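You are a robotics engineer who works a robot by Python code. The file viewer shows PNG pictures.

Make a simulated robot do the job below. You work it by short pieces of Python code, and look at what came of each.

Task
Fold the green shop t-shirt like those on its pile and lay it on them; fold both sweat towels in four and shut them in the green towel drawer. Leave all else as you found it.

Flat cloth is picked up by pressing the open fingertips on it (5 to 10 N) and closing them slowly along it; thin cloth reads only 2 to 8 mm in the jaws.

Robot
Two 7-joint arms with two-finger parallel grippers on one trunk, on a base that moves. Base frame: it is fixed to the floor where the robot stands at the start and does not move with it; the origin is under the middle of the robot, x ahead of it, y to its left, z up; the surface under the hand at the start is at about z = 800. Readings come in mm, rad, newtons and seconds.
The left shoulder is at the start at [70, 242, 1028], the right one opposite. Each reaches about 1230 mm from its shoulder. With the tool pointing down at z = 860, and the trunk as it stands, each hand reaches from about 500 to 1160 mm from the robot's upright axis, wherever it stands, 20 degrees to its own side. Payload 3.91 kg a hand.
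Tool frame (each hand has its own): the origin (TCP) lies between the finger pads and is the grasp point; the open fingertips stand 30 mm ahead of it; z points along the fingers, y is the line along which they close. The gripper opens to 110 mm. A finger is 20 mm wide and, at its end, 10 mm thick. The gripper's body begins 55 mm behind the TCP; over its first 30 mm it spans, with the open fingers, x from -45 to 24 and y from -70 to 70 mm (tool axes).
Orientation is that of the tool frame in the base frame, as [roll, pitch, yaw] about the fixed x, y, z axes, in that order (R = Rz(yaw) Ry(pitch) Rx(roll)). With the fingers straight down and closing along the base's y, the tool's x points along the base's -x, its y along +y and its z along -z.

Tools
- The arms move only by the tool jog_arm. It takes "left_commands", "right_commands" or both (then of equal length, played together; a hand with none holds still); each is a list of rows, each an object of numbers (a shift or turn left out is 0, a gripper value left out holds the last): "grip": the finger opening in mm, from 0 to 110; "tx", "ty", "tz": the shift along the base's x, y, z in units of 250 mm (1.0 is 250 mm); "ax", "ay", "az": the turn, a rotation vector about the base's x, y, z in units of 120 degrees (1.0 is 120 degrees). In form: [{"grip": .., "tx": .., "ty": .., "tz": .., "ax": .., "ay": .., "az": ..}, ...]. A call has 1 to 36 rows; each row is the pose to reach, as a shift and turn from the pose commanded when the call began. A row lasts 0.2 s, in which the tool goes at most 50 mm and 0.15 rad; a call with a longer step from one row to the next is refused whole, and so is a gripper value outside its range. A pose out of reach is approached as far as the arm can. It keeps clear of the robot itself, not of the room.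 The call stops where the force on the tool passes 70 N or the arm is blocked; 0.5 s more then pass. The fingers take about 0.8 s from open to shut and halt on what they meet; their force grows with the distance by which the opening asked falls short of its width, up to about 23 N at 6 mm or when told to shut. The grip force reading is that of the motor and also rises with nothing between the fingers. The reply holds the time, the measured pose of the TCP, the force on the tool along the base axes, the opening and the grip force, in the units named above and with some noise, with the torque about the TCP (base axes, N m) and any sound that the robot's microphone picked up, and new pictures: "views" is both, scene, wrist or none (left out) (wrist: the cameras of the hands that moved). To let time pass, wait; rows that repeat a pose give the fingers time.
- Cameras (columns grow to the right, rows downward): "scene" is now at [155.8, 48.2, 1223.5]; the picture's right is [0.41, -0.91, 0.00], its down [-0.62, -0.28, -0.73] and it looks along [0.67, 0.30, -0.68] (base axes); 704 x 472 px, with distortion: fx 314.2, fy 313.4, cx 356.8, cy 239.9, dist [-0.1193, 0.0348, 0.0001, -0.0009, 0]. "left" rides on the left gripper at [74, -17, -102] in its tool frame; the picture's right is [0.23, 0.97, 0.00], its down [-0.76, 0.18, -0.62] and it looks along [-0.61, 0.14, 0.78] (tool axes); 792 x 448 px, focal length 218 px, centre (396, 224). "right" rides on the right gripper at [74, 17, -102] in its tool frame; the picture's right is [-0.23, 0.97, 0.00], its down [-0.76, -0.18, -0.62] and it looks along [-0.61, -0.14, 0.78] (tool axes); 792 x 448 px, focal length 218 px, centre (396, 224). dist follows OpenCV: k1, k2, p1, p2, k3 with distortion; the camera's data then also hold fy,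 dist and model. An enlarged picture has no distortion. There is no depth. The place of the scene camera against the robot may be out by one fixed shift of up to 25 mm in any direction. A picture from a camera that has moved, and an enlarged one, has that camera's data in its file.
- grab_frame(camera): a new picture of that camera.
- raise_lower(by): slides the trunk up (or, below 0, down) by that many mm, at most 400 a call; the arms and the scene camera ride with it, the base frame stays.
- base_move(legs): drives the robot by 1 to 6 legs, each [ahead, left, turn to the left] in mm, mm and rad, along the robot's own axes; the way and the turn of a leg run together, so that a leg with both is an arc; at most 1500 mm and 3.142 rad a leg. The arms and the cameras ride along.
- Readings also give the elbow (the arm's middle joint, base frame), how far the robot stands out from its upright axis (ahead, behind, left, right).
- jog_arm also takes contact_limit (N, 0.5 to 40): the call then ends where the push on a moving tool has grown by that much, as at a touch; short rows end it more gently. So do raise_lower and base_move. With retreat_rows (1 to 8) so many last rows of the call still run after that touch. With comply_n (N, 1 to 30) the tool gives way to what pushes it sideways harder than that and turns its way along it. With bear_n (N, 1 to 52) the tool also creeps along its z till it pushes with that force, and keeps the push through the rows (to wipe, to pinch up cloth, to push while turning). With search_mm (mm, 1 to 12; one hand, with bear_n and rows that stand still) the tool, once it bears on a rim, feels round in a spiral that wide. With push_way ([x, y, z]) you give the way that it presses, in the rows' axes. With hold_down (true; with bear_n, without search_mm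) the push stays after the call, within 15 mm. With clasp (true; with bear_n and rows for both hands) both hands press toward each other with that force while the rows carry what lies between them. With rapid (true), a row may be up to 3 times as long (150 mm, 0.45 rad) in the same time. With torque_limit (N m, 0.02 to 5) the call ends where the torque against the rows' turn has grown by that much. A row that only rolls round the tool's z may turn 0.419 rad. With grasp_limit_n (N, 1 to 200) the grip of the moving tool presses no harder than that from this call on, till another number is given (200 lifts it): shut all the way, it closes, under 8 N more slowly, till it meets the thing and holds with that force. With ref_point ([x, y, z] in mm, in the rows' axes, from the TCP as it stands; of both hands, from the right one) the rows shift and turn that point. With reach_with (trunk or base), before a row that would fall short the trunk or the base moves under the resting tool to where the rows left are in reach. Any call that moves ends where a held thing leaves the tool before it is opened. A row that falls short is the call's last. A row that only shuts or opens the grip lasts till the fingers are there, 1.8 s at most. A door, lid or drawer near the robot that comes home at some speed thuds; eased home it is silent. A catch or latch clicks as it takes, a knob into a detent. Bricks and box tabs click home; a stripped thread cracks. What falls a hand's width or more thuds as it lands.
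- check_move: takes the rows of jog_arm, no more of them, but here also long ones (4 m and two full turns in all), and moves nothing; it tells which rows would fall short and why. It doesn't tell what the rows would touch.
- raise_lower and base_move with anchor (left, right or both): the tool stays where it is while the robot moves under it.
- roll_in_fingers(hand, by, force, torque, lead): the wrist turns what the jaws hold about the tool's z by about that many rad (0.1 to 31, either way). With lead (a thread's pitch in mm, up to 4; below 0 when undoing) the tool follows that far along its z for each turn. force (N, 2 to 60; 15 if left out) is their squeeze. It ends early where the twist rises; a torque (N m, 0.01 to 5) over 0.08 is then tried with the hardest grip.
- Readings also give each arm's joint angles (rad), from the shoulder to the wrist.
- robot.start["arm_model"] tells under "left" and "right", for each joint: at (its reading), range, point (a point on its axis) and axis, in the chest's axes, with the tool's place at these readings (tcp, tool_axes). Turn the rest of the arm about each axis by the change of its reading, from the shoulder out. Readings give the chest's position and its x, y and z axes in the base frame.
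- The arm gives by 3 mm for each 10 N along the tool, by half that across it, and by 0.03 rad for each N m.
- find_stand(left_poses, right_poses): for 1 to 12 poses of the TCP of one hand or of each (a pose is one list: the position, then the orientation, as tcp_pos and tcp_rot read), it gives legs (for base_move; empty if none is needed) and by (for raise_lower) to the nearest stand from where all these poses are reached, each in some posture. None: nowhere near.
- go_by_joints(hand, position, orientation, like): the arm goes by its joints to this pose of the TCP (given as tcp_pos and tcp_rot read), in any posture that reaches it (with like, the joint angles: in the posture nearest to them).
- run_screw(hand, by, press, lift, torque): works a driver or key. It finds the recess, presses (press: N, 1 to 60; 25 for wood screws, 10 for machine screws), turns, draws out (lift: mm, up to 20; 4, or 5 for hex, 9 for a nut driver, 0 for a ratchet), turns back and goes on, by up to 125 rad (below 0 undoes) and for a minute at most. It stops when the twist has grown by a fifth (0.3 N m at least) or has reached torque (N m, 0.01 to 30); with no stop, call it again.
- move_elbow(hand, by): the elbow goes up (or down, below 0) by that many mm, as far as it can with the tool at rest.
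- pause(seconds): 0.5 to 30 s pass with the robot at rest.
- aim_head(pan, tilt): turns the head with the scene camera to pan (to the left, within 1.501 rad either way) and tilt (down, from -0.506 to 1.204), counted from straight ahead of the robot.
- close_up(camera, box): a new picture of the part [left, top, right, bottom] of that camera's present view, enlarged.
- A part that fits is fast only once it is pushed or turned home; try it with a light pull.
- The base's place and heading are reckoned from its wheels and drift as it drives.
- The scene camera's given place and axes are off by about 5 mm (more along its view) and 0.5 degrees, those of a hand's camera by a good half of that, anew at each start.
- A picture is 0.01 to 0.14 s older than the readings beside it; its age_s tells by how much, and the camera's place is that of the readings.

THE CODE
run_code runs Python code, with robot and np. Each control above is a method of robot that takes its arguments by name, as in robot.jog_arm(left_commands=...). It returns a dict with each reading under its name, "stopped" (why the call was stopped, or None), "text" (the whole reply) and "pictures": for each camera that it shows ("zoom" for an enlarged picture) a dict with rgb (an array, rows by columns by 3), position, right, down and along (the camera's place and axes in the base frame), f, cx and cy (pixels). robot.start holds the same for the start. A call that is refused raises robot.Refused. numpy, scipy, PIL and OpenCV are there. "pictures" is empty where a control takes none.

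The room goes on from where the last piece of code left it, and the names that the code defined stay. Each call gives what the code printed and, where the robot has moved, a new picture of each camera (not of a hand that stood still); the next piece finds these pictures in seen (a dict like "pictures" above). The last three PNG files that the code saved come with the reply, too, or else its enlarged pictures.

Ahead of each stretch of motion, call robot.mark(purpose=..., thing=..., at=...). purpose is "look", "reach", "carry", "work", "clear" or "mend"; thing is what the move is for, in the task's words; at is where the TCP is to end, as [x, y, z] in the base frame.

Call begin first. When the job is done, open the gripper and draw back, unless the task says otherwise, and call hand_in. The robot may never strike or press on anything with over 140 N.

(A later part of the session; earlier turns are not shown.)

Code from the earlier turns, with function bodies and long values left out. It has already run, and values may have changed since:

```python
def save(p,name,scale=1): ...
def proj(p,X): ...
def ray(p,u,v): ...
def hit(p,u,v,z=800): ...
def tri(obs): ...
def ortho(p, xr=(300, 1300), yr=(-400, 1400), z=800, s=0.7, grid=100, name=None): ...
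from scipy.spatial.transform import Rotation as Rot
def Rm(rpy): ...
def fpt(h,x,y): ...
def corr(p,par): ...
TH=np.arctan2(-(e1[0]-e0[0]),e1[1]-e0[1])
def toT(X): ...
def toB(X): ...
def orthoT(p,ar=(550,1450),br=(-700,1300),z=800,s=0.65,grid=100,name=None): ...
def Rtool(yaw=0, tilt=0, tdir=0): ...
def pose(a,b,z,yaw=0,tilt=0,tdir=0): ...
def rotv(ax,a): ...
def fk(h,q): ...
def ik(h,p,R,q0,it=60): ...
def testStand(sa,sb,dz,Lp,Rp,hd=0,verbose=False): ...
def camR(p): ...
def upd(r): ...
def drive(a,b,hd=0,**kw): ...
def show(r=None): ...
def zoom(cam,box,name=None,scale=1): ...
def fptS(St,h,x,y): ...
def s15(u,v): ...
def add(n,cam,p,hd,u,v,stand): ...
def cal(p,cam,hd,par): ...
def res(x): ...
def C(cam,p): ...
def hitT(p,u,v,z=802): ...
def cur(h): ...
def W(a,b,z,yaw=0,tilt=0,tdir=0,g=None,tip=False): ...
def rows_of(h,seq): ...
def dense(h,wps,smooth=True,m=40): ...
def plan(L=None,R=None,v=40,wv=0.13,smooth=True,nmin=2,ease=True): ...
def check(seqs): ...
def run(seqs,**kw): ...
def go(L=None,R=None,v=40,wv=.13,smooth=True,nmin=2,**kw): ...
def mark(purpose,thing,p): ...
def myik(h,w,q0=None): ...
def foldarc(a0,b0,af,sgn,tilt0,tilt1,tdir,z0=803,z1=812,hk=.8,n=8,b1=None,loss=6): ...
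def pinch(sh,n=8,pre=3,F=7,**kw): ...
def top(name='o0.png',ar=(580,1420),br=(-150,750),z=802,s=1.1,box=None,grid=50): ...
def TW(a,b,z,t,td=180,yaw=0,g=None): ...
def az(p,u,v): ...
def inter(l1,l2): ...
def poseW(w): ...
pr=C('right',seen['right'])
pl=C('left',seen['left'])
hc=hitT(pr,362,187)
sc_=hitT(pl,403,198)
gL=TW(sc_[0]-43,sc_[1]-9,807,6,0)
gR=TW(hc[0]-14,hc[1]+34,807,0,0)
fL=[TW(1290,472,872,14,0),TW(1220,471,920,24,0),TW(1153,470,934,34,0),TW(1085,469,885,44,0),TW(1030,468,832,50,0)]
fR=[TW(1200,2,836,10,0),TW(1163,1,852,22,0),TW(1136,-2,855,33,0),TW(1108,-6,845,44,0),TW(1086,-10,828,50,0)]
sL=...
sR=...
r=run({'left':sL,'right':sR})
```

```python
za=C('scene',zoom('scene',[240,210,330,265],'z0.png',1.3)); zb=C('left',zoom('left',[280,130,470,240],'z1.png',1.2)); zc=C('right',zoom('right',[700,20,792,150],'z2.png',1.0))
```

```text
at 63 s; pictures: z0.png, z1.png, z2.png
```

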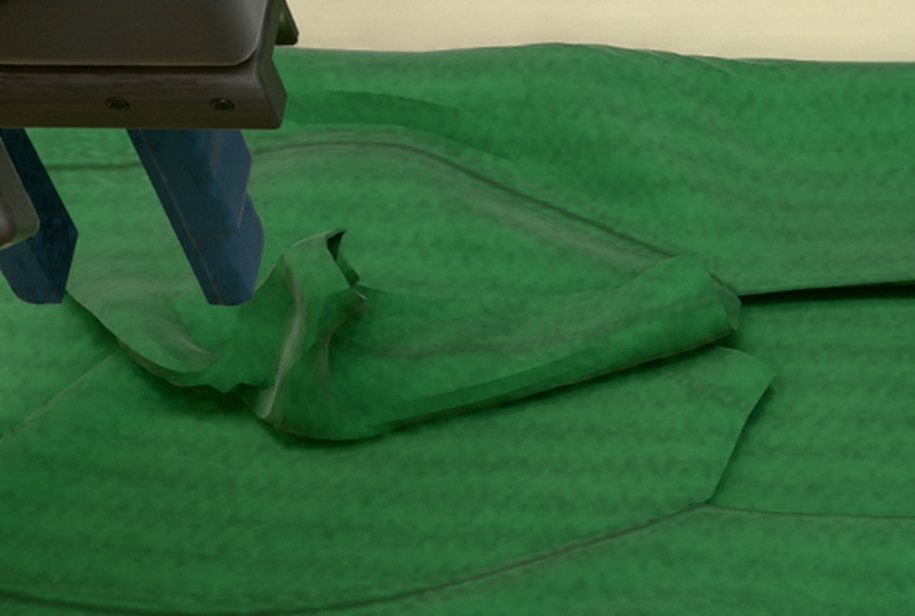

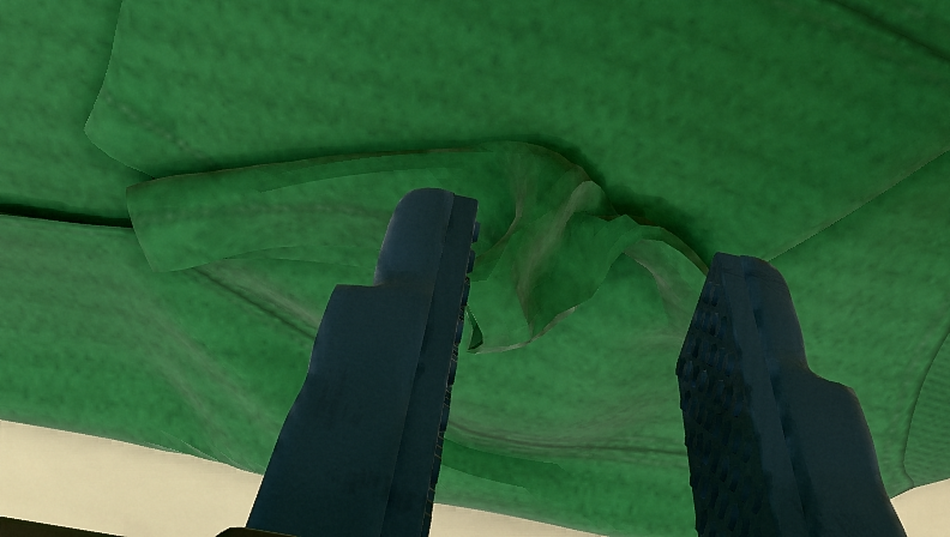

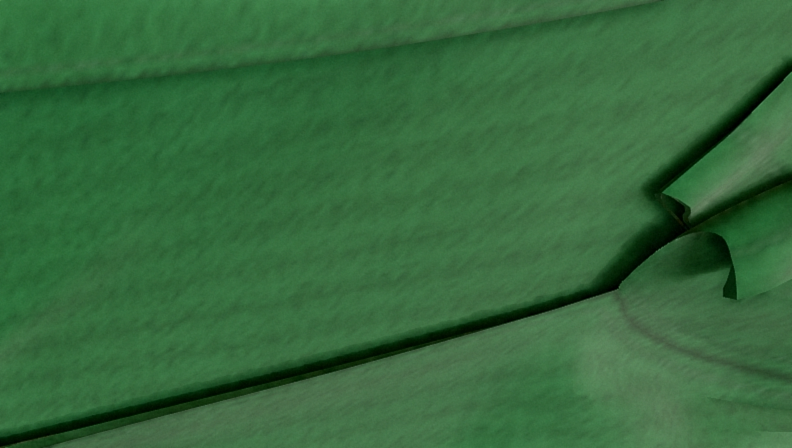

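```python
X,e=tri([(za,343/1.3,231/1.3),(zb,470/1.2,351/1.2)]); print(toT(X),e)
X2,e=tri([(za,707/1.3,500/1.3),(zb,0,0)]) if False else (None,None)
tp=toT(X)
b0=float(tp[1])-3
mark('mend','green shop t-shirt: curled far sleeve',TW(915,b0,830,10))
r=go(L=[TW(1040,b0,900,0,g=14),TW(1088,b0,850,12,g=8),TW(1086,b0,817,15,g=8)],v=35)
r=go(L=[TW(1060,b0,813,15),TW(1020,b0,817,15),TW(985,b0,823,15),TW(950,b0,820,15),TW(915,b0,820,15),TW(895,b0,850,10),TW(890,b0,900,5)],v=18); show(r)
za=C('scene',zoom('scene',[190,170,490,310],'z0.png',1.5))
```

```text
[1022.3  455.9  855.6] [0.2, 0.2]
["left joints allow a turn about the tool's z of: [3.665, -2.443]"]
["left joints allow a turn about the tool's z of: [4.189, -1.745]"]
left T [892.9 452.9 929.9] F [0.  0.  0.2] w 7.4 gf 0.0 q [1.82, 0.83, -2.13, 2.1, 1.61, -1.2, 1.2] elb [ 712.1  871.9 1324. ]
right T [953.9 -16.1 959.4] F [ 0.2 -0.2 -0.1] w 32.0 gf 0.1 q [1.76, 0.99, -2.0, 2.1, 1.31, -1.19, 1.16] elb [ 650.6 -423.5 1295. ]
robot [258.3 257.4] 0.004 chest z 1247.6 t 68.8
at 69 s; pictures: scene, left, z0.png
```

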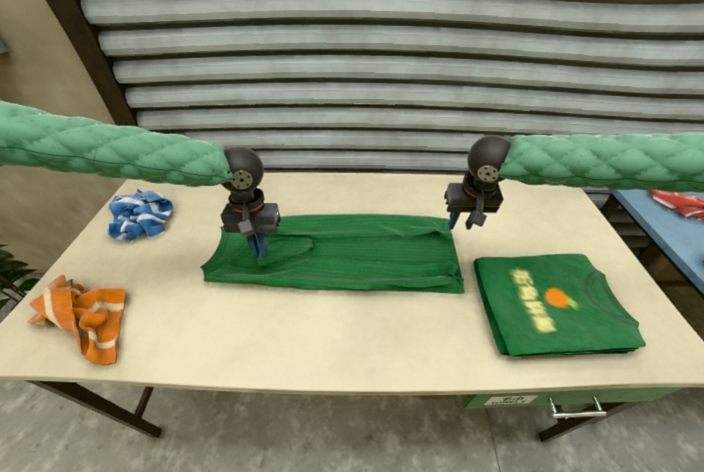

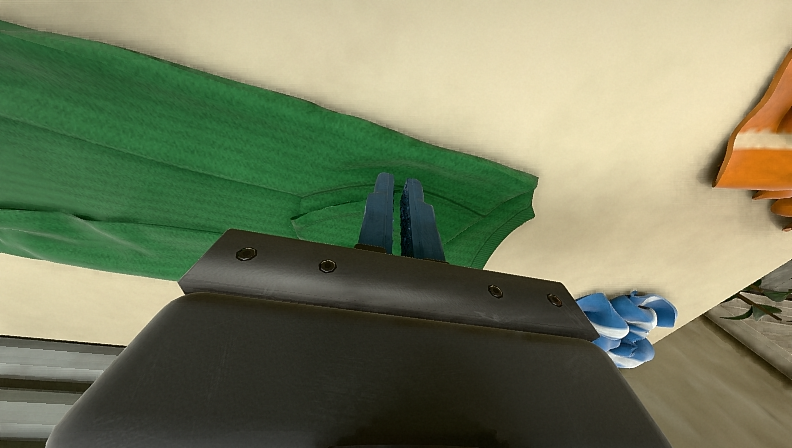

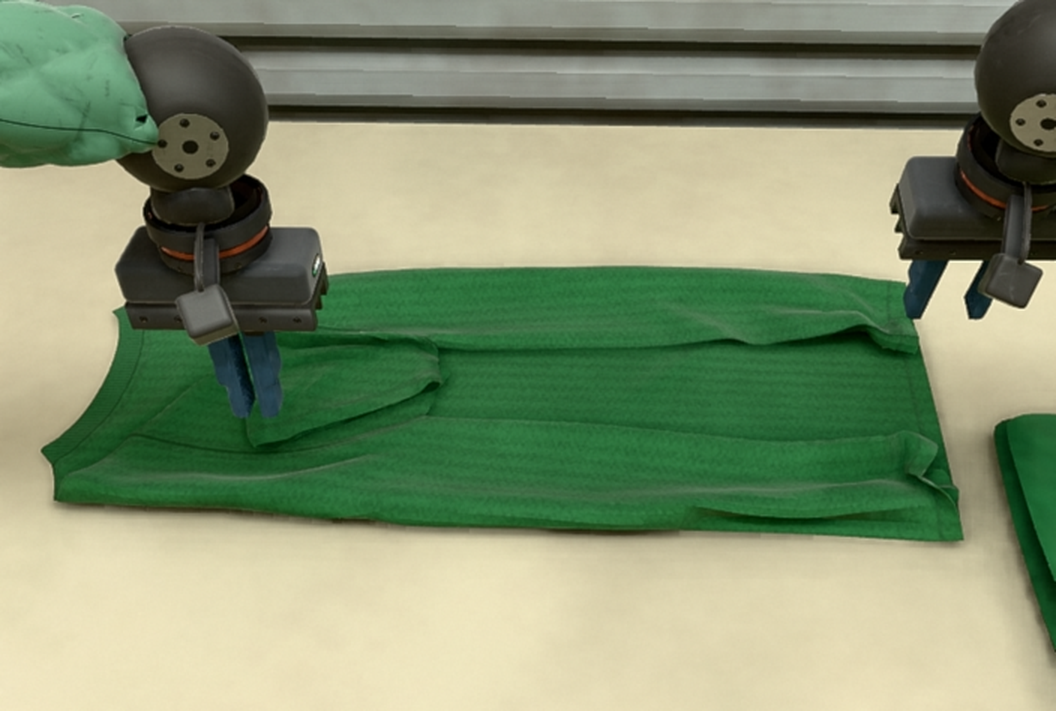

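```python
def pathIK(h,ws,sa,sb,dz,q0=None,hd=0,verbose=False):
    Rr=Rot.from_euler('z',TH+hd).as_matrix(); c=toB([sa,sb,1027+dz])+Rr@np.array([11,3,0])
    q=np.array([1.5,.8,-1.7,1.8,1.5,-1.35,1.0]) if q0 is None else q0; out=[]
    for w in ws:
        q,e=ik(h,(toB(w[0])-c)@Rr,Rr.T@w[1].as_matrix(),q); out.append(int(round(e)))
        if verbose: print(h,w[0].round(),q.round(2),round(e),'elbow',toT(c+Rr@fk(h,q)[2][3]))
    return out
def hemP(a0,a1): return [TW(a0,-10,802,0),TW(a0,-20,1100,0),TW(a1,-80,1150,0),TW(a1,-370,840,0)]
def shP(a,t0=35,t1=60,yaw=-90): return [TW(a,255,850,t0/2,270,yaw/2),TW(a,255,802,t0,270,yaw),TW(a,100,1000,10,270,yaw),TW(a,-80,1120,10,90,yaw),TW(a,-250,1000,35,90,yaw),TW(a,-370,870,t1,90,yaw),TW(a,-430,860,t1,90,yaw)]
for sa in (100,160):
  for sb in (-50,-150,-250):
    for dz in (220,350):
        print(sa,sb,dz,'Lfar',pathIK('left',hemP(1105,930)+shP(905),sa,sb,dz),'Rnear',pathIK('right',hemP(880,700)+shP(725),sa,sb,dz),'| Lnear',pathIK('left',hemP(880,700)+shP(725),sa,sb,dz),'Rfar',pathIK('right',hemP(1105,930)+shP(905),sa,sb,dz))
```

```text
100 -50 220 Lfar [0, 0, 0, 0, 0, 0, 0, 0, 0, 106, 148] Rnear [0, 0, 0, 0, 0, 25, 47, 11, 0, 0, 0] | Lnear [0, 0, 0, 0, 0, 0, 0, 0, 0, 83, 124] Rfar [0, 0, 0, 0, 0, 32, 0, 0, 0, 0, 0]
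100 -50 350 Lfar [0, 0, 0, 0, 0, 0, 0, 0, 0, 117, 164] Rnear [0, 0, 0, 0, 0, 0, 19, 0, 0, 0, 0] | Lnear [0, 0, 0, 0, 0, 0, 0, 0, 0, 87, 128] Rfar [0, 0, 0, 0, 0, 57, 0, 0, 0, 0, 0]
100 -150 220 Lfar [0, 0, 0, 0, 0, 0, 0, 0, 0, 41, 80] Rnear [0, 0, 0, 0, 0, 56, 48, 31, 0, 0, 0] | Lnear [0, 0, 0, 0, 0, 0, 0, 0, 0, 19, 57] Rfar [0, 0, 0, 0, 57, 117, 0, 0, 0, 0, 0]
100 -150 350 Lfar [0, 0, 0, 0, 0, 0, 0, 0, 0, 50, 91] Rnear [0, 0, 0, 0, 7, 78, 19, 0, 0, 0, 0] | Lnear [0, 0, 0, 0, 0, 0, 0, 0, 0, 22, 61] Rfar [31, 30, 188, 188, 299, 138, 0, 0, 0, 0, 0]
100 -250 220 Lfar [0, 0, 0, 0, 0, 0, 0, 0, 0, 0, 17] Rnear [0, 0, 0, 0, 118, 139, 37, 40, 0, 0, 0] | Lnear [0, 0, 0, 0, 0, 0, 0, 0, 0, 0, 0] Rfar [45, 6, 0, 0, 151, 198, 0, 0, 0, 0, 0]
100 -250 350 Lfar [0, 0, 0, 0, 0, 0, 0, 0, 0, 0, 26] Rnear [0, 0, 0, 0, 125, 181, 8, 8, 0, 0, 0] | Lnear [0, 0, 0, 0, 0, 0, 0, 0, 0, 0, 0] Rfar [82, 5, 0, 0, 163, 217, 0, 0, 0, 0, 0]
160 -50 220 Lfar [0, 0, 0, 0, 0, 0, 0, 0, 0, 95, 137] Rnear [0, 0, 0, 0, 0, 58, 77, 39, 0, 0, 0] | Lnear [0, 0, 0, 0, 0, 0, 0, 0, 0, 81, 122] Rfar [0, 0, 0, 0, 0, 3, 0, 0, 0, 0, 0]
160 -50 350 Lfar [0, 0, 0, 0, 0, 0, 0, 0, 0, 102, 146] Rnear [0, 0, 0, 0, 0, 22, 46, 4, 0, 0, 0] | Lnear [0, 0, 0, 0, 0, 0, 0, 0, 0, 84, 125] Rfar [0, 0, 0, 0, 0, 32, 0, 0, 0, 0, 0]
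160 -150 220 Lfar [0, 0, 0, 0, 0, 0, 0, 0, 0, 31, 69] Rnear [0, 0, 0, 0, 0, 65, 79, 60, 0, 0, 0] | Lnear [0, 0, 0, 0, 0, 0, 0, 0, 0, 17, 55] Rfar [0, 0, 0, 0, 36, 92, 0, 0, 0, 0, 0]
160 -150 350 Lfar [0, 0, 0, 0, 0, 0, 0, 0, 0, 37, 76] Rnear [0, 0, 0, 0, 0, 57, 47, 24, 0, 0, 0] | Lnear [0, 0, 0, 0, 0, 0, 0, 0, 0, 20, 58] Rfar [0, 0, 0, 0, 49, 115, 0, 0, 0, 0, 0]
160 -250 220 Lfar [0, 0, 0, 0, 0, 0, 0, 0, 0, 0, 6] Rnear [0, 0, 0, 0, 114, 136, 69, 70, 0, 0, 0] | Lnear [0, 0, 0, 0, 0, 0, 0, 0, 0, 0, 0] Rfar [0, 0, 0, 0, 138, 175, 0, 0, 0, 0, 0]
160 -250 350 Lfar [0, 0, 0, 0, 0, 0, 0, 0, 0, 0, 12] Rnear [0, 0, 0, 0, 118, 148, 37, 34, 0, 0, 0] | Lnear [0, 0, 0, 0, 0, 0, 0, 0, 0, 0, 0] Rfar [18, 95, 224, 282, 408, 449, 311, 249, 327, 450, 496]
at 69 s; pictures: none, as the robot has not moved
```

```python
def caps(h,q):
    tcp,R,pts,_=fk(h,q)
    return [(pts[3],pts[5],48),(pts[5],tcp-R[:,2]*90,52),(tcp-R[:,2]*75-R[:,1]*45,tcp-R[:,2]*75+R[:,1]*45,35),(tcp+R@np.array([74,0,-102]),tcp+R@np.array([30,0,-150]),25),(pts[1],pts[3],60)]
def clear(ql,qr):
    t=np.linspace(0,1,15)[:,None]; m=1e9
    for a,b,r in caps('left',ql):
        for c,d,s in caps('right',qr):
            A=a+(b-a)*t; Bq=c+(d-c)*t; m=min(m,np.linalg.norm(A[:,None]-Bq[None],axis=2).min()-r-s)
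    return m
def both(WL,WR,sa,sb,dz,hd=0):
    Rr=Rot.from_euler('z',TH+hd).as_matrix(); c=toB([sa,sb,1027+dz])+Rr@np.array([11,3,0])
    q={h:np.array([1.6,.8,-1.9,1.8,1.5,-1.25,1.0]) for h in('left','right')}; out=[]
    for wl,wr in zip(WL,WR):
        es=[]
        for h,w in(('left',wl),('right',wr)):
            q[h],e=ik(h,(toB(w[0])-c)@Rr,Rr.T@w[1].as_matrix(),q[h]); es.append(int(round(e)))
        out.append((es[0],es[1],int(clear(q['left'],q['right']))))
    return out
for st in [(160,-50,220,0),(200,-100,220,0),(200,-50,220,0),(200,0,220,-.2),(160,0,220,-.3),(200,50,220,-.3)]:
    print(st,'hem',both(hemP(1105,930),hemP(880,700),*st))
    print('    sh',both(shP(900,30,60,-90),shP(730,30,60,90),*st))
for st in [(160,-280,220,0),(200,-200,220,-.2),(200,-150,220,-.3),(200,-250,220,-.3)]:
    print(st,'sh',both(shP(900,30,60,-90)[3:],shP(730,30,60,90)[3:],*st))
```

```text
(160, -50, 220, 0) hem [(0, 0, 62), (0, 0, 59), (0, 0, 78), (0, 0, 79)]
    sh [(0, 0, 21), (0, 0, 9), (0, 0, 9), (0, 0, 10), (0, 0, 9), (94, 0, 27), (136, 0, 44)]
(200, -100, 220, 0) hem [(0, 0, 70), (0, 0, 65), (0, 0, 78), (0, 0, 79)]
    sh [(0, 0, 18), (0, 0, 9), (0, 0, 9), (0, 0, 9), (0, 0, 9), (56, 0, 13), (96, 0, 31)]
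(200, -50, 220, 0) hem [(0, 0, 73), (0, 0, 70), (0, 0, 78), (0, 0, 79)]
    sh [(0, 0, 26), (0, 0, 9), (0, 0, 9), (0, 0, 10), (0, 0, 9), (89, 0, 27), (130, 0, 48)]
(200, 0, 220, -0.2) hem [(0, 0, 74), (0, 0, 74), (0, 0, 79), (0, 0, 79)]
    sh [(0, 0, 36), (0, 0, 9), (0, 0, 9), (0, 0, 9), (0, 0, 9), (48, 0, 11), (88, 0, 26)]
(160, 0, 220, -0.3) hem [(0, 0, 73), (0, 0, 74), (0, 0, 79), (0, 0, 79)]
    sh [(0, 0, 34), (0, 37, 21), (0, 0, 10), (0, 0, 9), (0, 0, 10), (37, 0, 22), (96, 0, 59)]
(200, 50, 220, -0.3) hem [(0, 0, 74), (0, 0, 74), (0, 0, 79), (0, 0, 79)]
    sh [(0, 0, 36), (0, 0, 9), (0, 0, 10), (0, 0, 10), (0, 0, 9), (46, 0, 10), (86, 0, 25)]
(160, -280, 220, 0) sh [(0, 0, 10), (0, 0, 9), (0, 0, 9), (0, 0, 9)]
(200, -200, 220, -0.2) sh [(0, 0, 9), (0, 0, 9), (0, 0, 10), (0, 0, 9)]
(200, -150, 220, -0.3) sh [(0, 0, 9), (0, 0, 9), (0, 0, 9), (0, 0, 9)]
(200, -250, 220, -0.3) sh [(0, 0, 10), (0, 0, 9), (0, 0, 9), (0, 0, 9)]
at 69 s; pictures: none, as the robot has not moved
```

```python
mark('reach','green shop t-shirt, hem corners',TW(1105,-10,870,0))
r=drive(200,-80); show(r)
zz=top('o1.png',ar=(620,1250),br=(-500,750),s=0.9,z=806)
zz=top('o2.png',ar=(820,1180),br=(-100,200),s=2.2,z=806)
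```

```text
left T [833.5 106.5 930.4] F [0.  0.  0.1] w 7.4 gf 0.0 q [1.82, 0.83, -2.13, 2.09, 1.61, -1.2, 1.2] elb [ 654.7  526.9 1324. ]
right T [ 890.9 -363.3  959.5] F [-0.1 -0.2 -0.1] w 32.0 gf 0.0 q [1.76, 0.99, -2.0, 2.1, 1.31, -1.19, 1.16] elb [ 585.9 -768.3 1295. ]
robot [196.3 -92.1] -0.007 chest z 1247.6 t 71.7
at 72 s; pictures: scene, right, left, o1.png, o2.png
```

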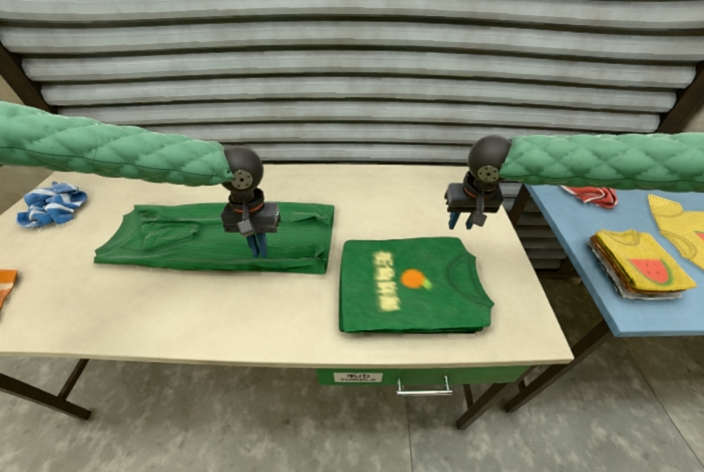

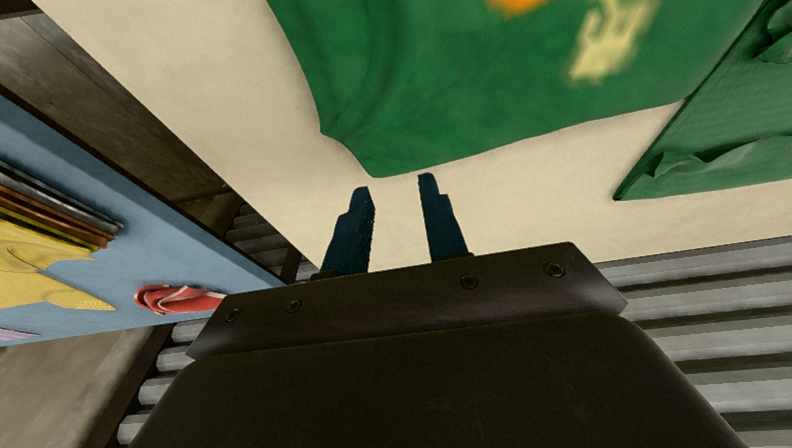

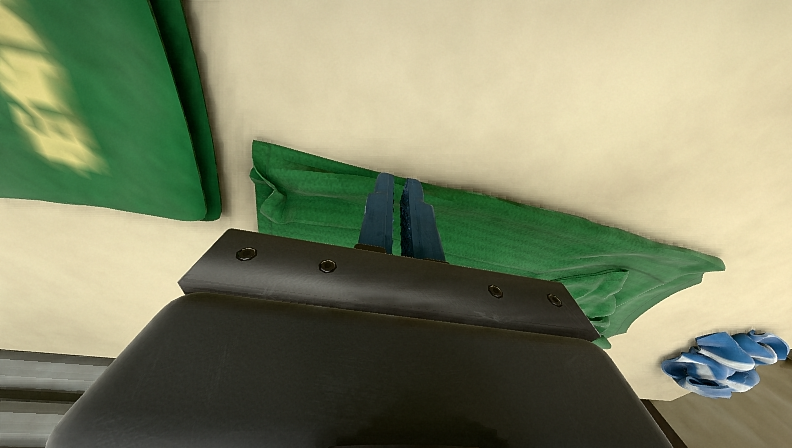

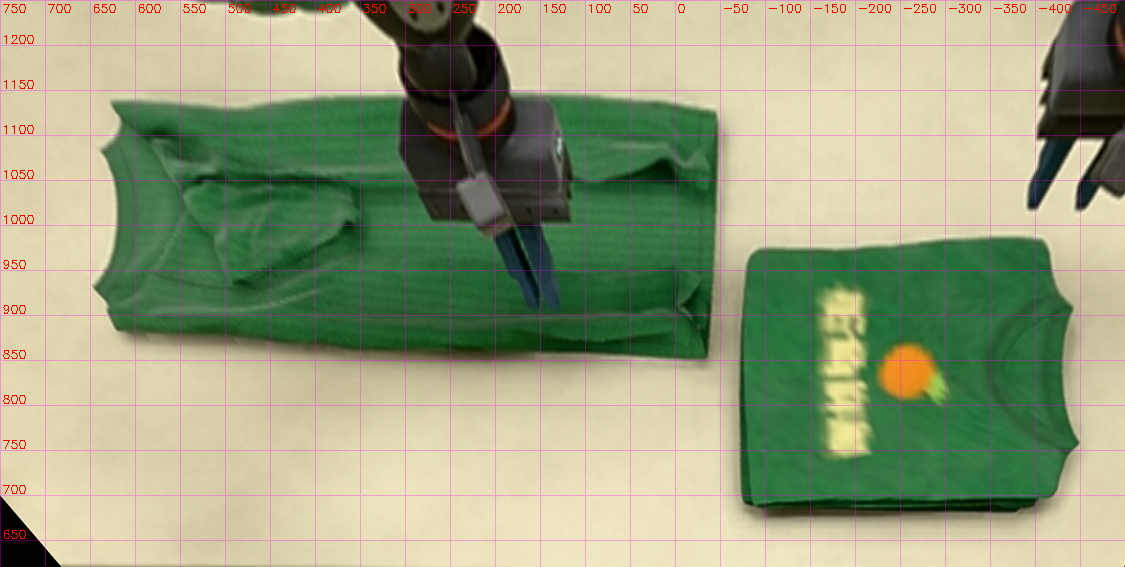

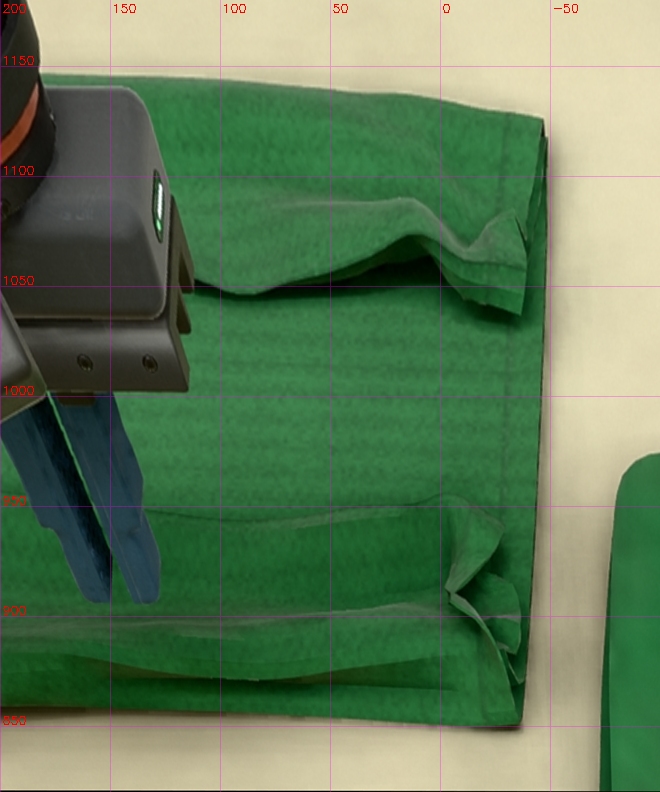

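```python
mark('reach','green shop t-shirt, hem corners',TW(1088,-7,812,0))
sq=plan(L=[TW(990,70,905,0,g=40),TW(1086,-3,880,0,g=56),TW(1088,-7,812,0,g=56)],R=[TW(885,-150,915,4,0,g=50),TW(887,-10,885,0,g=56),TW(888,2,812,0,g=56)],v=36)
r=check(sq)
r=run(sq); show(r)
mark('work','green shop t-shirt: pinch hem',TW(1088,-7,804,0))
r=pinch({'left':(0,0),'right':(0,0)},pre=5,F=7,n=9); show(r)
zz=top('o1.png',ar=(620,1250),br=(-500,750),s=0.9,z=806)
```

```text
every row is in reach
["left joints allow a turn about the tool's z of: [3.84, -2.094]", "right joints allow a turn about the tool's z of: [1.571, -4.363]"]
left T [1088.4   -6.7  841. ] F [-0.1  0.   0.3] w 55.4 gf 0.1 q [1.61, 0.42, -2.05, 1.39, 1.69, -1.12, 0.95] elb [ 779.8  337.5 1252. ]
right T [887.7   2.5 842. ] F [0.1 0.2 0.3] w 56.0 gf 0.1 q [1.55, 0.29, -1.94, 1.75, 1.46, -1.21, 1.48] elb [ 794.2 -457.1 1222. ]
robot [196.3 -91.9] -0.005 chest z 1247.4 t 75.9
["left joints allow a turn about the tool's z of: [3.84, -2.094]", "right joints allow a turn about the tool's z of: [1.571, -4.363]"]
left T [1088.6   -7.   835. ] F [-0.5 -0.3  6.9] w 9.0 gf 16.1 q [1.6, 0.41, -2.04, 1.38, 1.68, -1.12, 0.94] elb [ 780.4  336.2 1245. ]
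right T [888.6   2.2 834.7] F [-0.2  0.1  6.6] w 9.0 gf 16.7 q [1.53, 0.29, -1.94, 1.74, 1.45, -1.2, 1.47] elb [ 793.9 -458.  1215. ]
robot [196.3 -91.9] -0.005 chest z 1247.5 t 85.1
at 85 s; pictures: scene, right, left, o1.png
```

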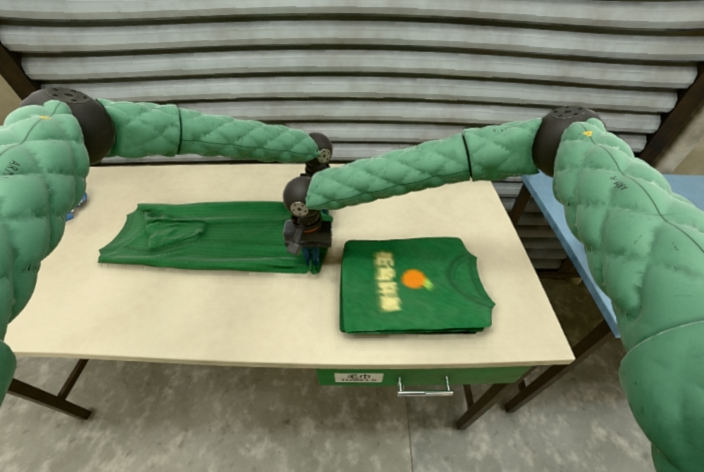

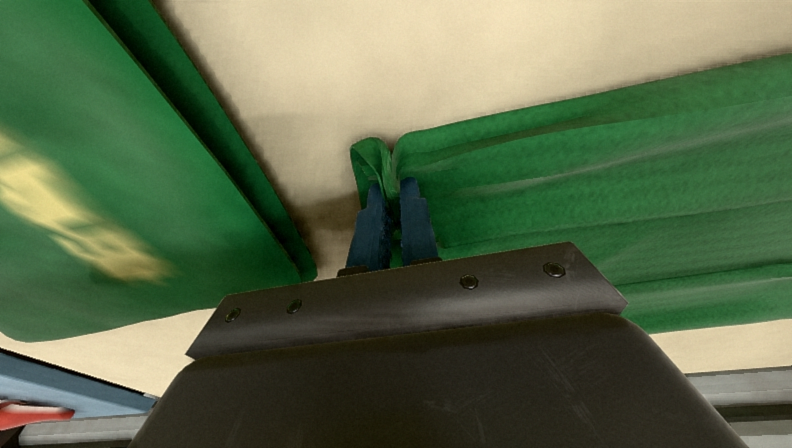

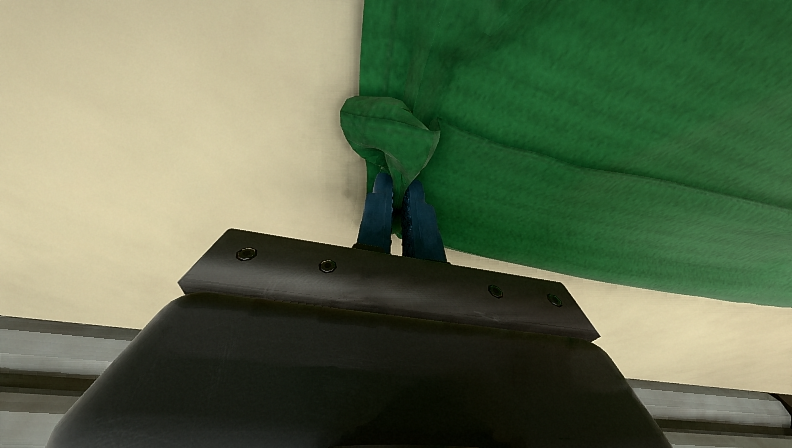

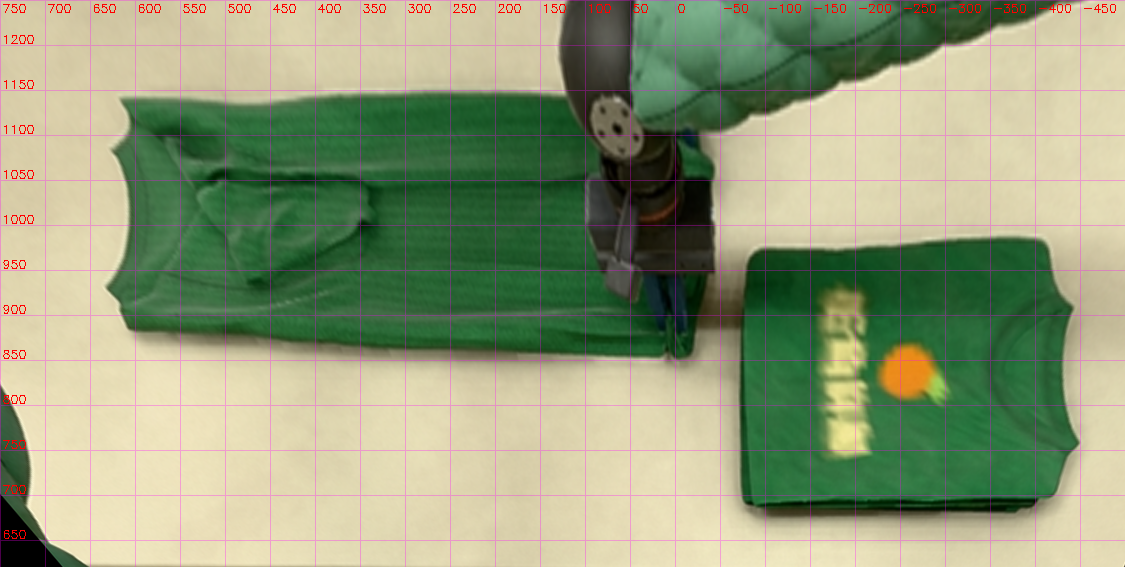

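```python
mark('carry','green shop t-shirt: hem half onto the pile',TW(915,-335,845,0))
r=go(L=[TW(1084,-10,840,0),TW(1062,-20,900,0)],R=[TW(884,-3,840,0),TW(862,-16,900,0)],v=26); show(r)
z=zoom('scene',[80,130,400,330],'z0.png',1.4)
```

```text
["left joints allow a turn about the tool's z of: [4.014, -2.094]", "right joints allow a turn about the tool's z of: [1.396, -4.363]"]
left T [1062.   -19.5  927.4] F [-0.1 -0.2 -0.1] w 8.6 gf 15.7 q [1.71, 0.45, -2.0, 1.52, 1.71, -1.2, 1.01] elb [ 770.1  356.4 1300. ]
right T [861.8 -15.7 927.3] F [-0.1 -0.2 -0.1] w 9.0 gf 16.7 q [1.63, 0.35, -1.88, 1.88, 1.53, -1.29, 1.51] elb [ 785.7 -490.1 1269. ]
robot [196.3 -91.9] -0.005 chest z 1247.5 t 86.8
at 87 s; pictures: scene, right, left, z0.png
```

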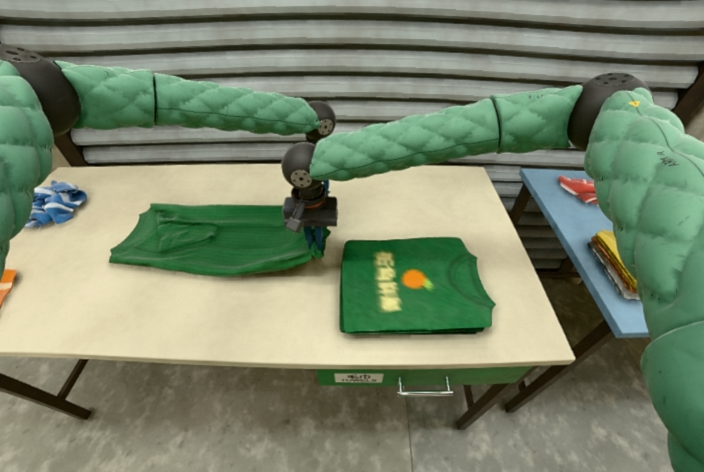

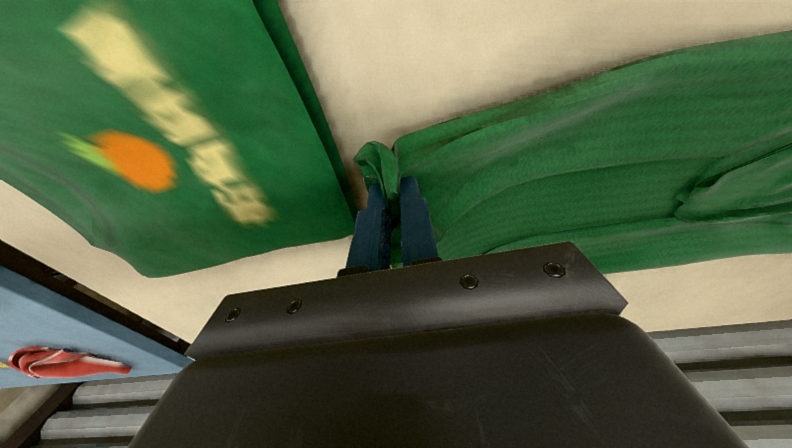

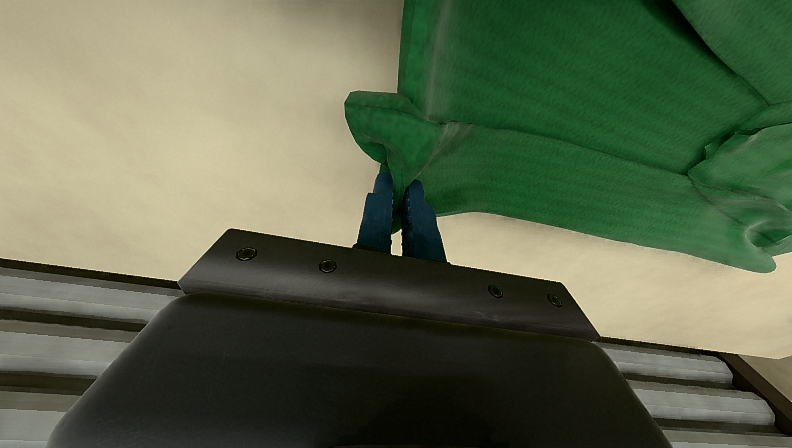

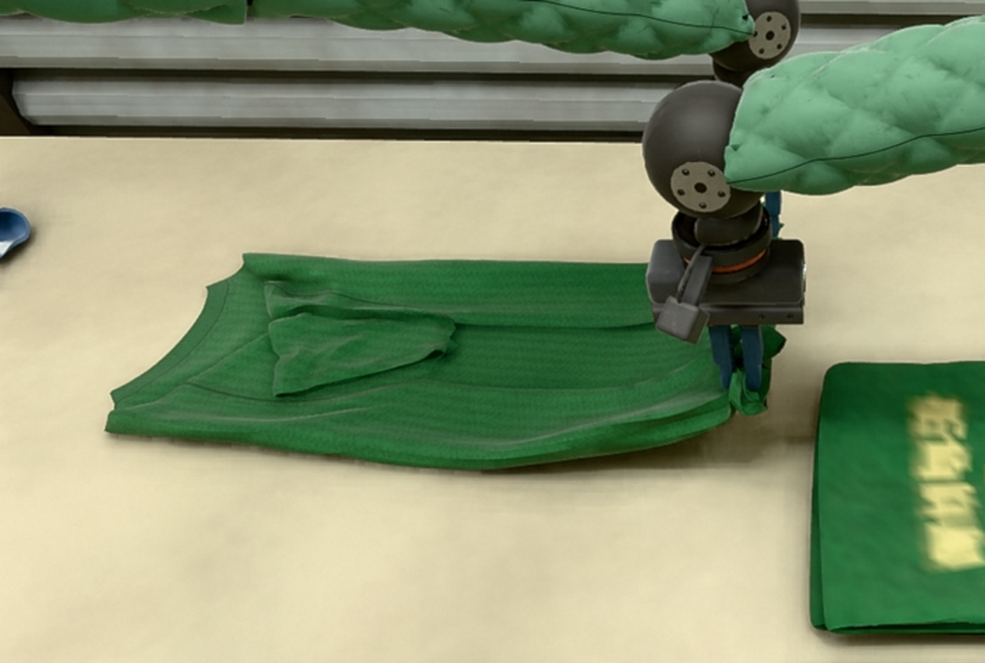

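```python
sq=plan(L=[TW(990,-45,985,0),TW(915,-80,1040,0),TW(890,-110,1050,0)],R=[TW(790,-42,985,0),TW(715,-79,1040,0),TW(690,-110,1050,0)],v=28)
r=check(sq)
r=run(sq); show(r)
zz=top('o1.png',ar=(620,1250),br=(-500,750),s=0.9,z=806)
```

```text
every row is in reach
["left joints allow a turn about the tool's z of: [4.363, -1.92]", "right joints allow a turn about the tool's z of: [1.222, -4.712]"]
left T [ 889.2 -109.8 1080.8] F [-0.3 -0.  -0.5] w 8.6 gf 15.0 q [1.92, 0.46, -1.92, 1.91, 1.8, -1.29, 1.38] elb [ 747.   356.4 1407. ]
right T [ 689.4 -110.4 1080.3] F [ 0.5 -0.1 -0.6] w 9.0 gf 16.6 q [1.84, 0.58, -1.77, 2.36, 1.68, -1.38, 1.74] elb [ 722.7 -601.1 1365. ]
robot [196.3 -91.9] -0.005 chest z 1247.8 t 90.5
at 91 s; pictures: scene, right, left, o1.png
```

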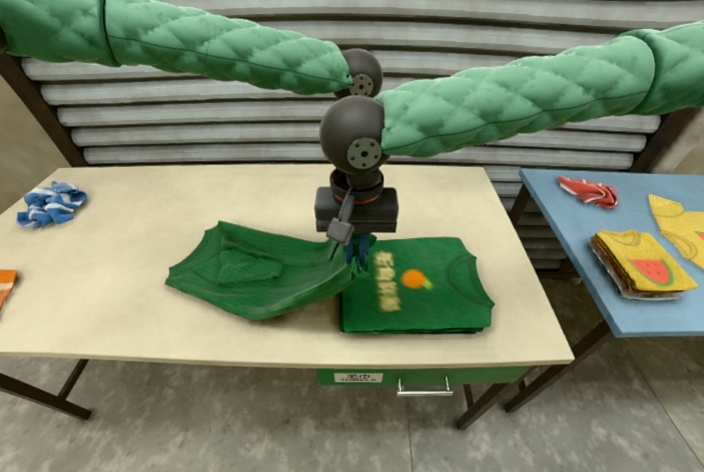

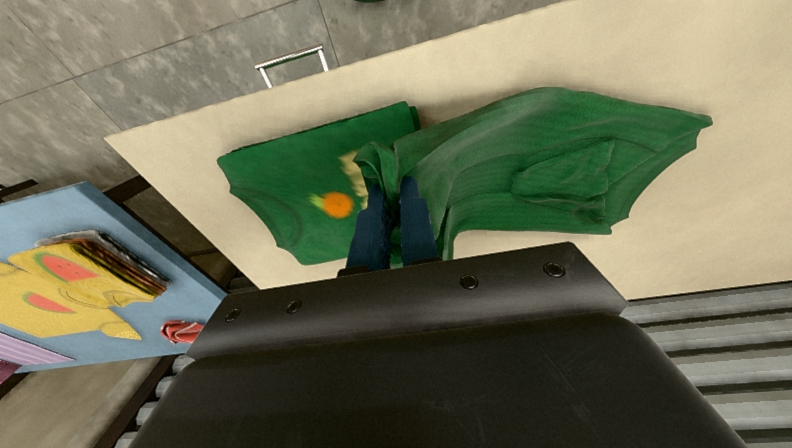

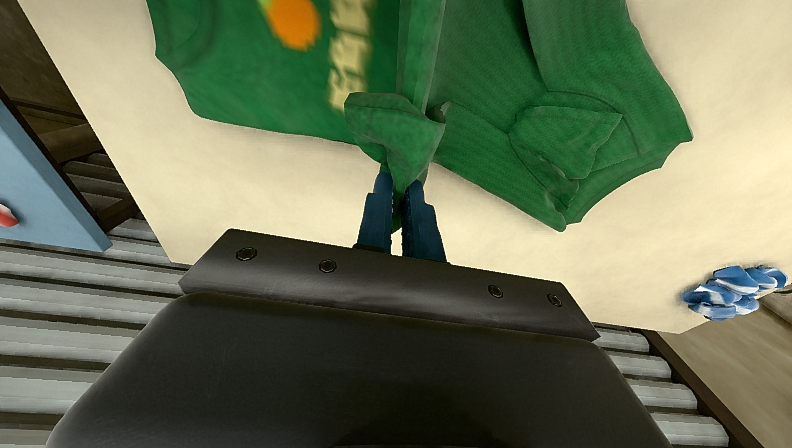

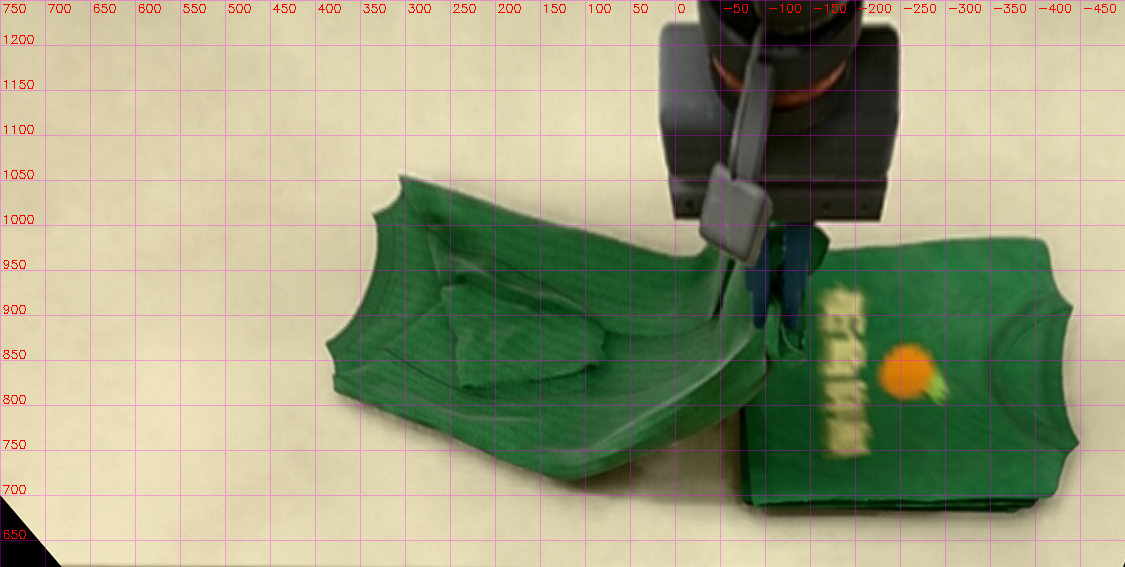

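```python
r=go(L=[TW(892,-200,1012,0),TW(903,-285,935,0),TW(916,-333,862,0)],R=[TW(692,-203,1012,0),TW(703,-288,935,0),TW(716,-335,862,0)],v=26); show(r)
zz=top('o1.png',ar=(620,1150),br=(-500,450),s=1.2,z=836)
z=zoom('scene',[180,170,520,350],'z0.png',1.4)
```

```text
["left joints allow a turn about the tool's z of: [4.363, -1.571]", "right joints allow a turn about the tool's z of: [1.745, -4.363]"]
left T [ 916.2 -333.2  892.2] F [-0.3 -0.   0. ] w 8.6 gf 15.3 q [1.66, 0.02, -1.98, 1.5, 1.68, -1.16, 1.45] elb [ 810.2  125.  1281. ]
right T [ 715.8 -334.6  891.6] F [-0.3 -0.2  0.4] w 8.6 gf 16.3 q [1.64, 1.04, -2.04, 2.36, 1.28, -1.25, 1.36] elb [ 567.4 -783.3 1251. ]
robot [196.3 -91.9] -0.005 chest z 1246.9 t 94.7
at 95 s; pictures: scene, right, left, o1.png, z0.png
```

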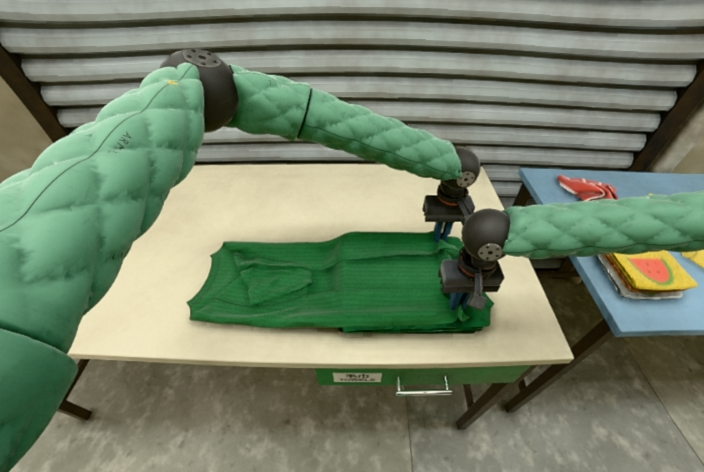

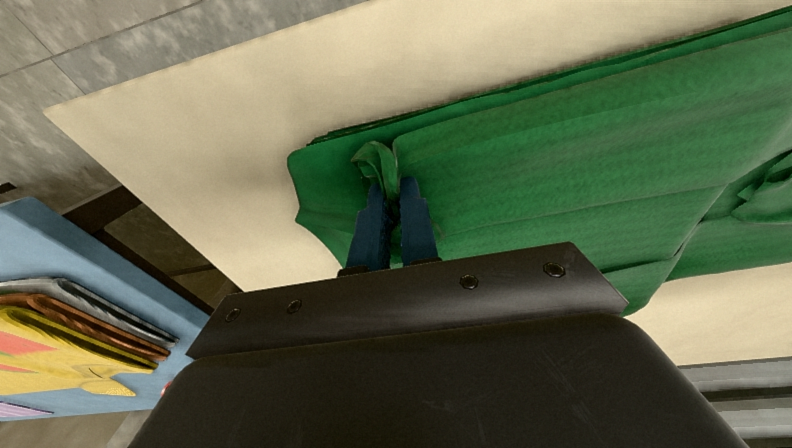

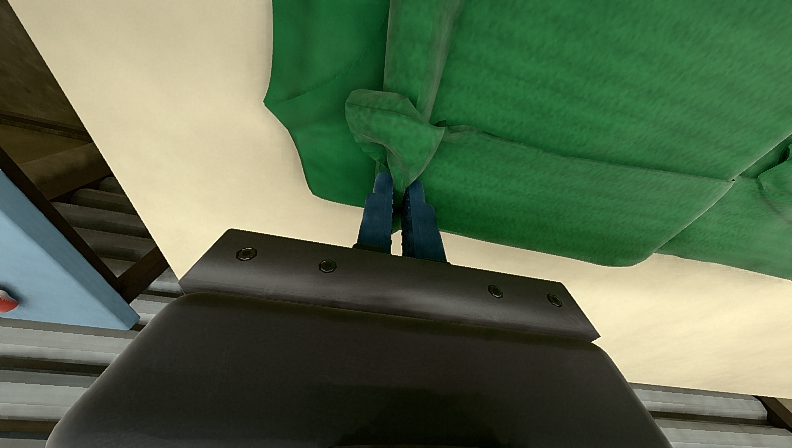

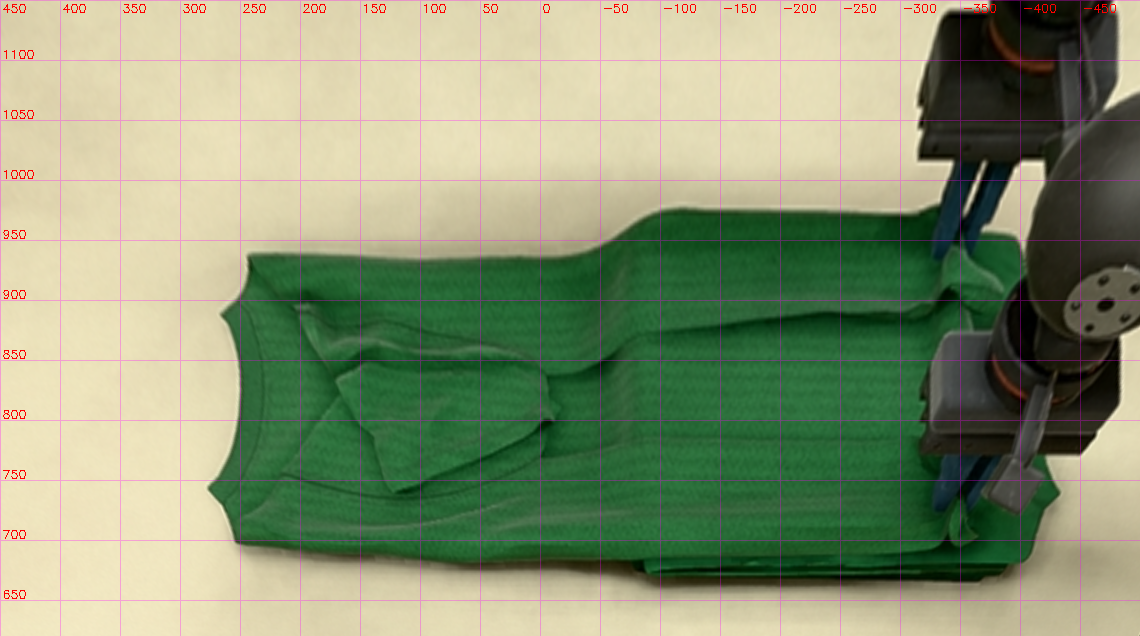

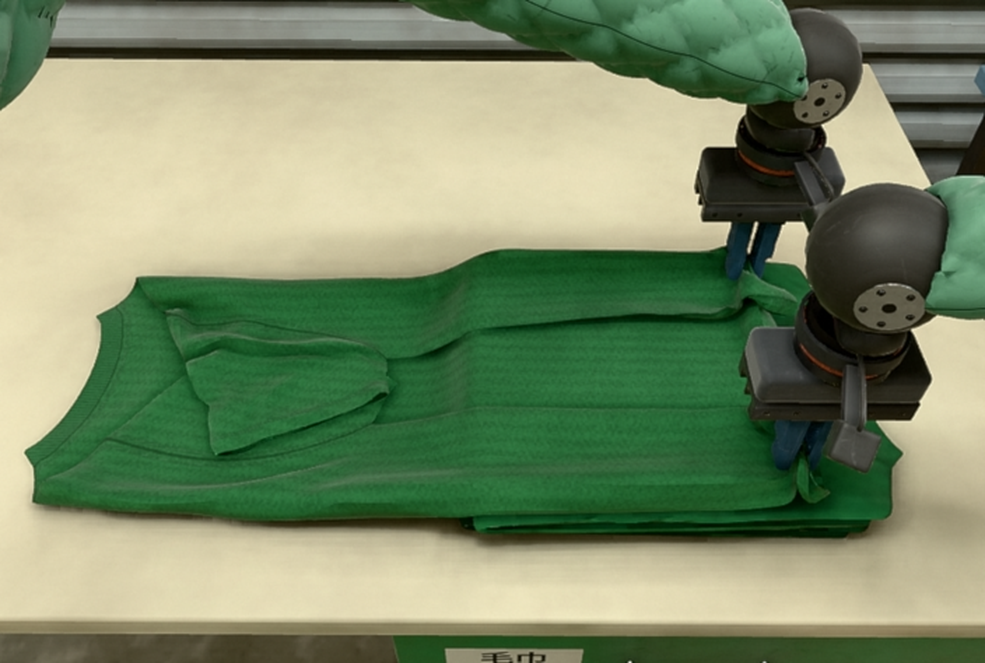

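```python
r=go(L=[TW(910,-340,846,0),TW(909,-341,828,0)],R=[TW(710,-341,846,0),TW(709,-342,828,0)],v=8,contact_limit=2.0); show(r)
```

```text
STOPPED: stopped in row 4 (left hand): the force on the tool changed by as much as was asked; the commanded pose now lies on the row's line, as far along as the tool got
["left joints allow a turn about the tool's z of: [4.363, -1.571]", "right joints allow a turn about the tool's z of: [1.745, -4.363]", "stopped in row 4 (left hand): the force on the tool changed by as much as was asked; the commanded pose now lies on the row's line, as far along as the tool got"]
STOPPED stopped in row 4 (left hand): the force on the tool changed by as much as was asked; the commanded pose now lies on the row's line, as far along as the tool got
left T [ 911.2 -338.9  881. ] F [-0.1  0.4  1.5] w 8.6 gf 15.9 q [1.65, 0.0, -1.99, 1.49, 1.69, -1.15, 1.45] elb [ 810.9  117.4 1275. ]
right T [ 710.9 -340.4  879.9] F [0.4 0.6 0. ] w 9.0 gf 16.6 q [1.62, 1.05, -2.05, 2.36, 1.25, -1.25, 1.35] elb [ 563.4 -786.2 1246. ]
robot [196.3 -91.9] -0.005 chest z 1248.0 t 96.9
at 97 s; pictures: scene, right, left
```

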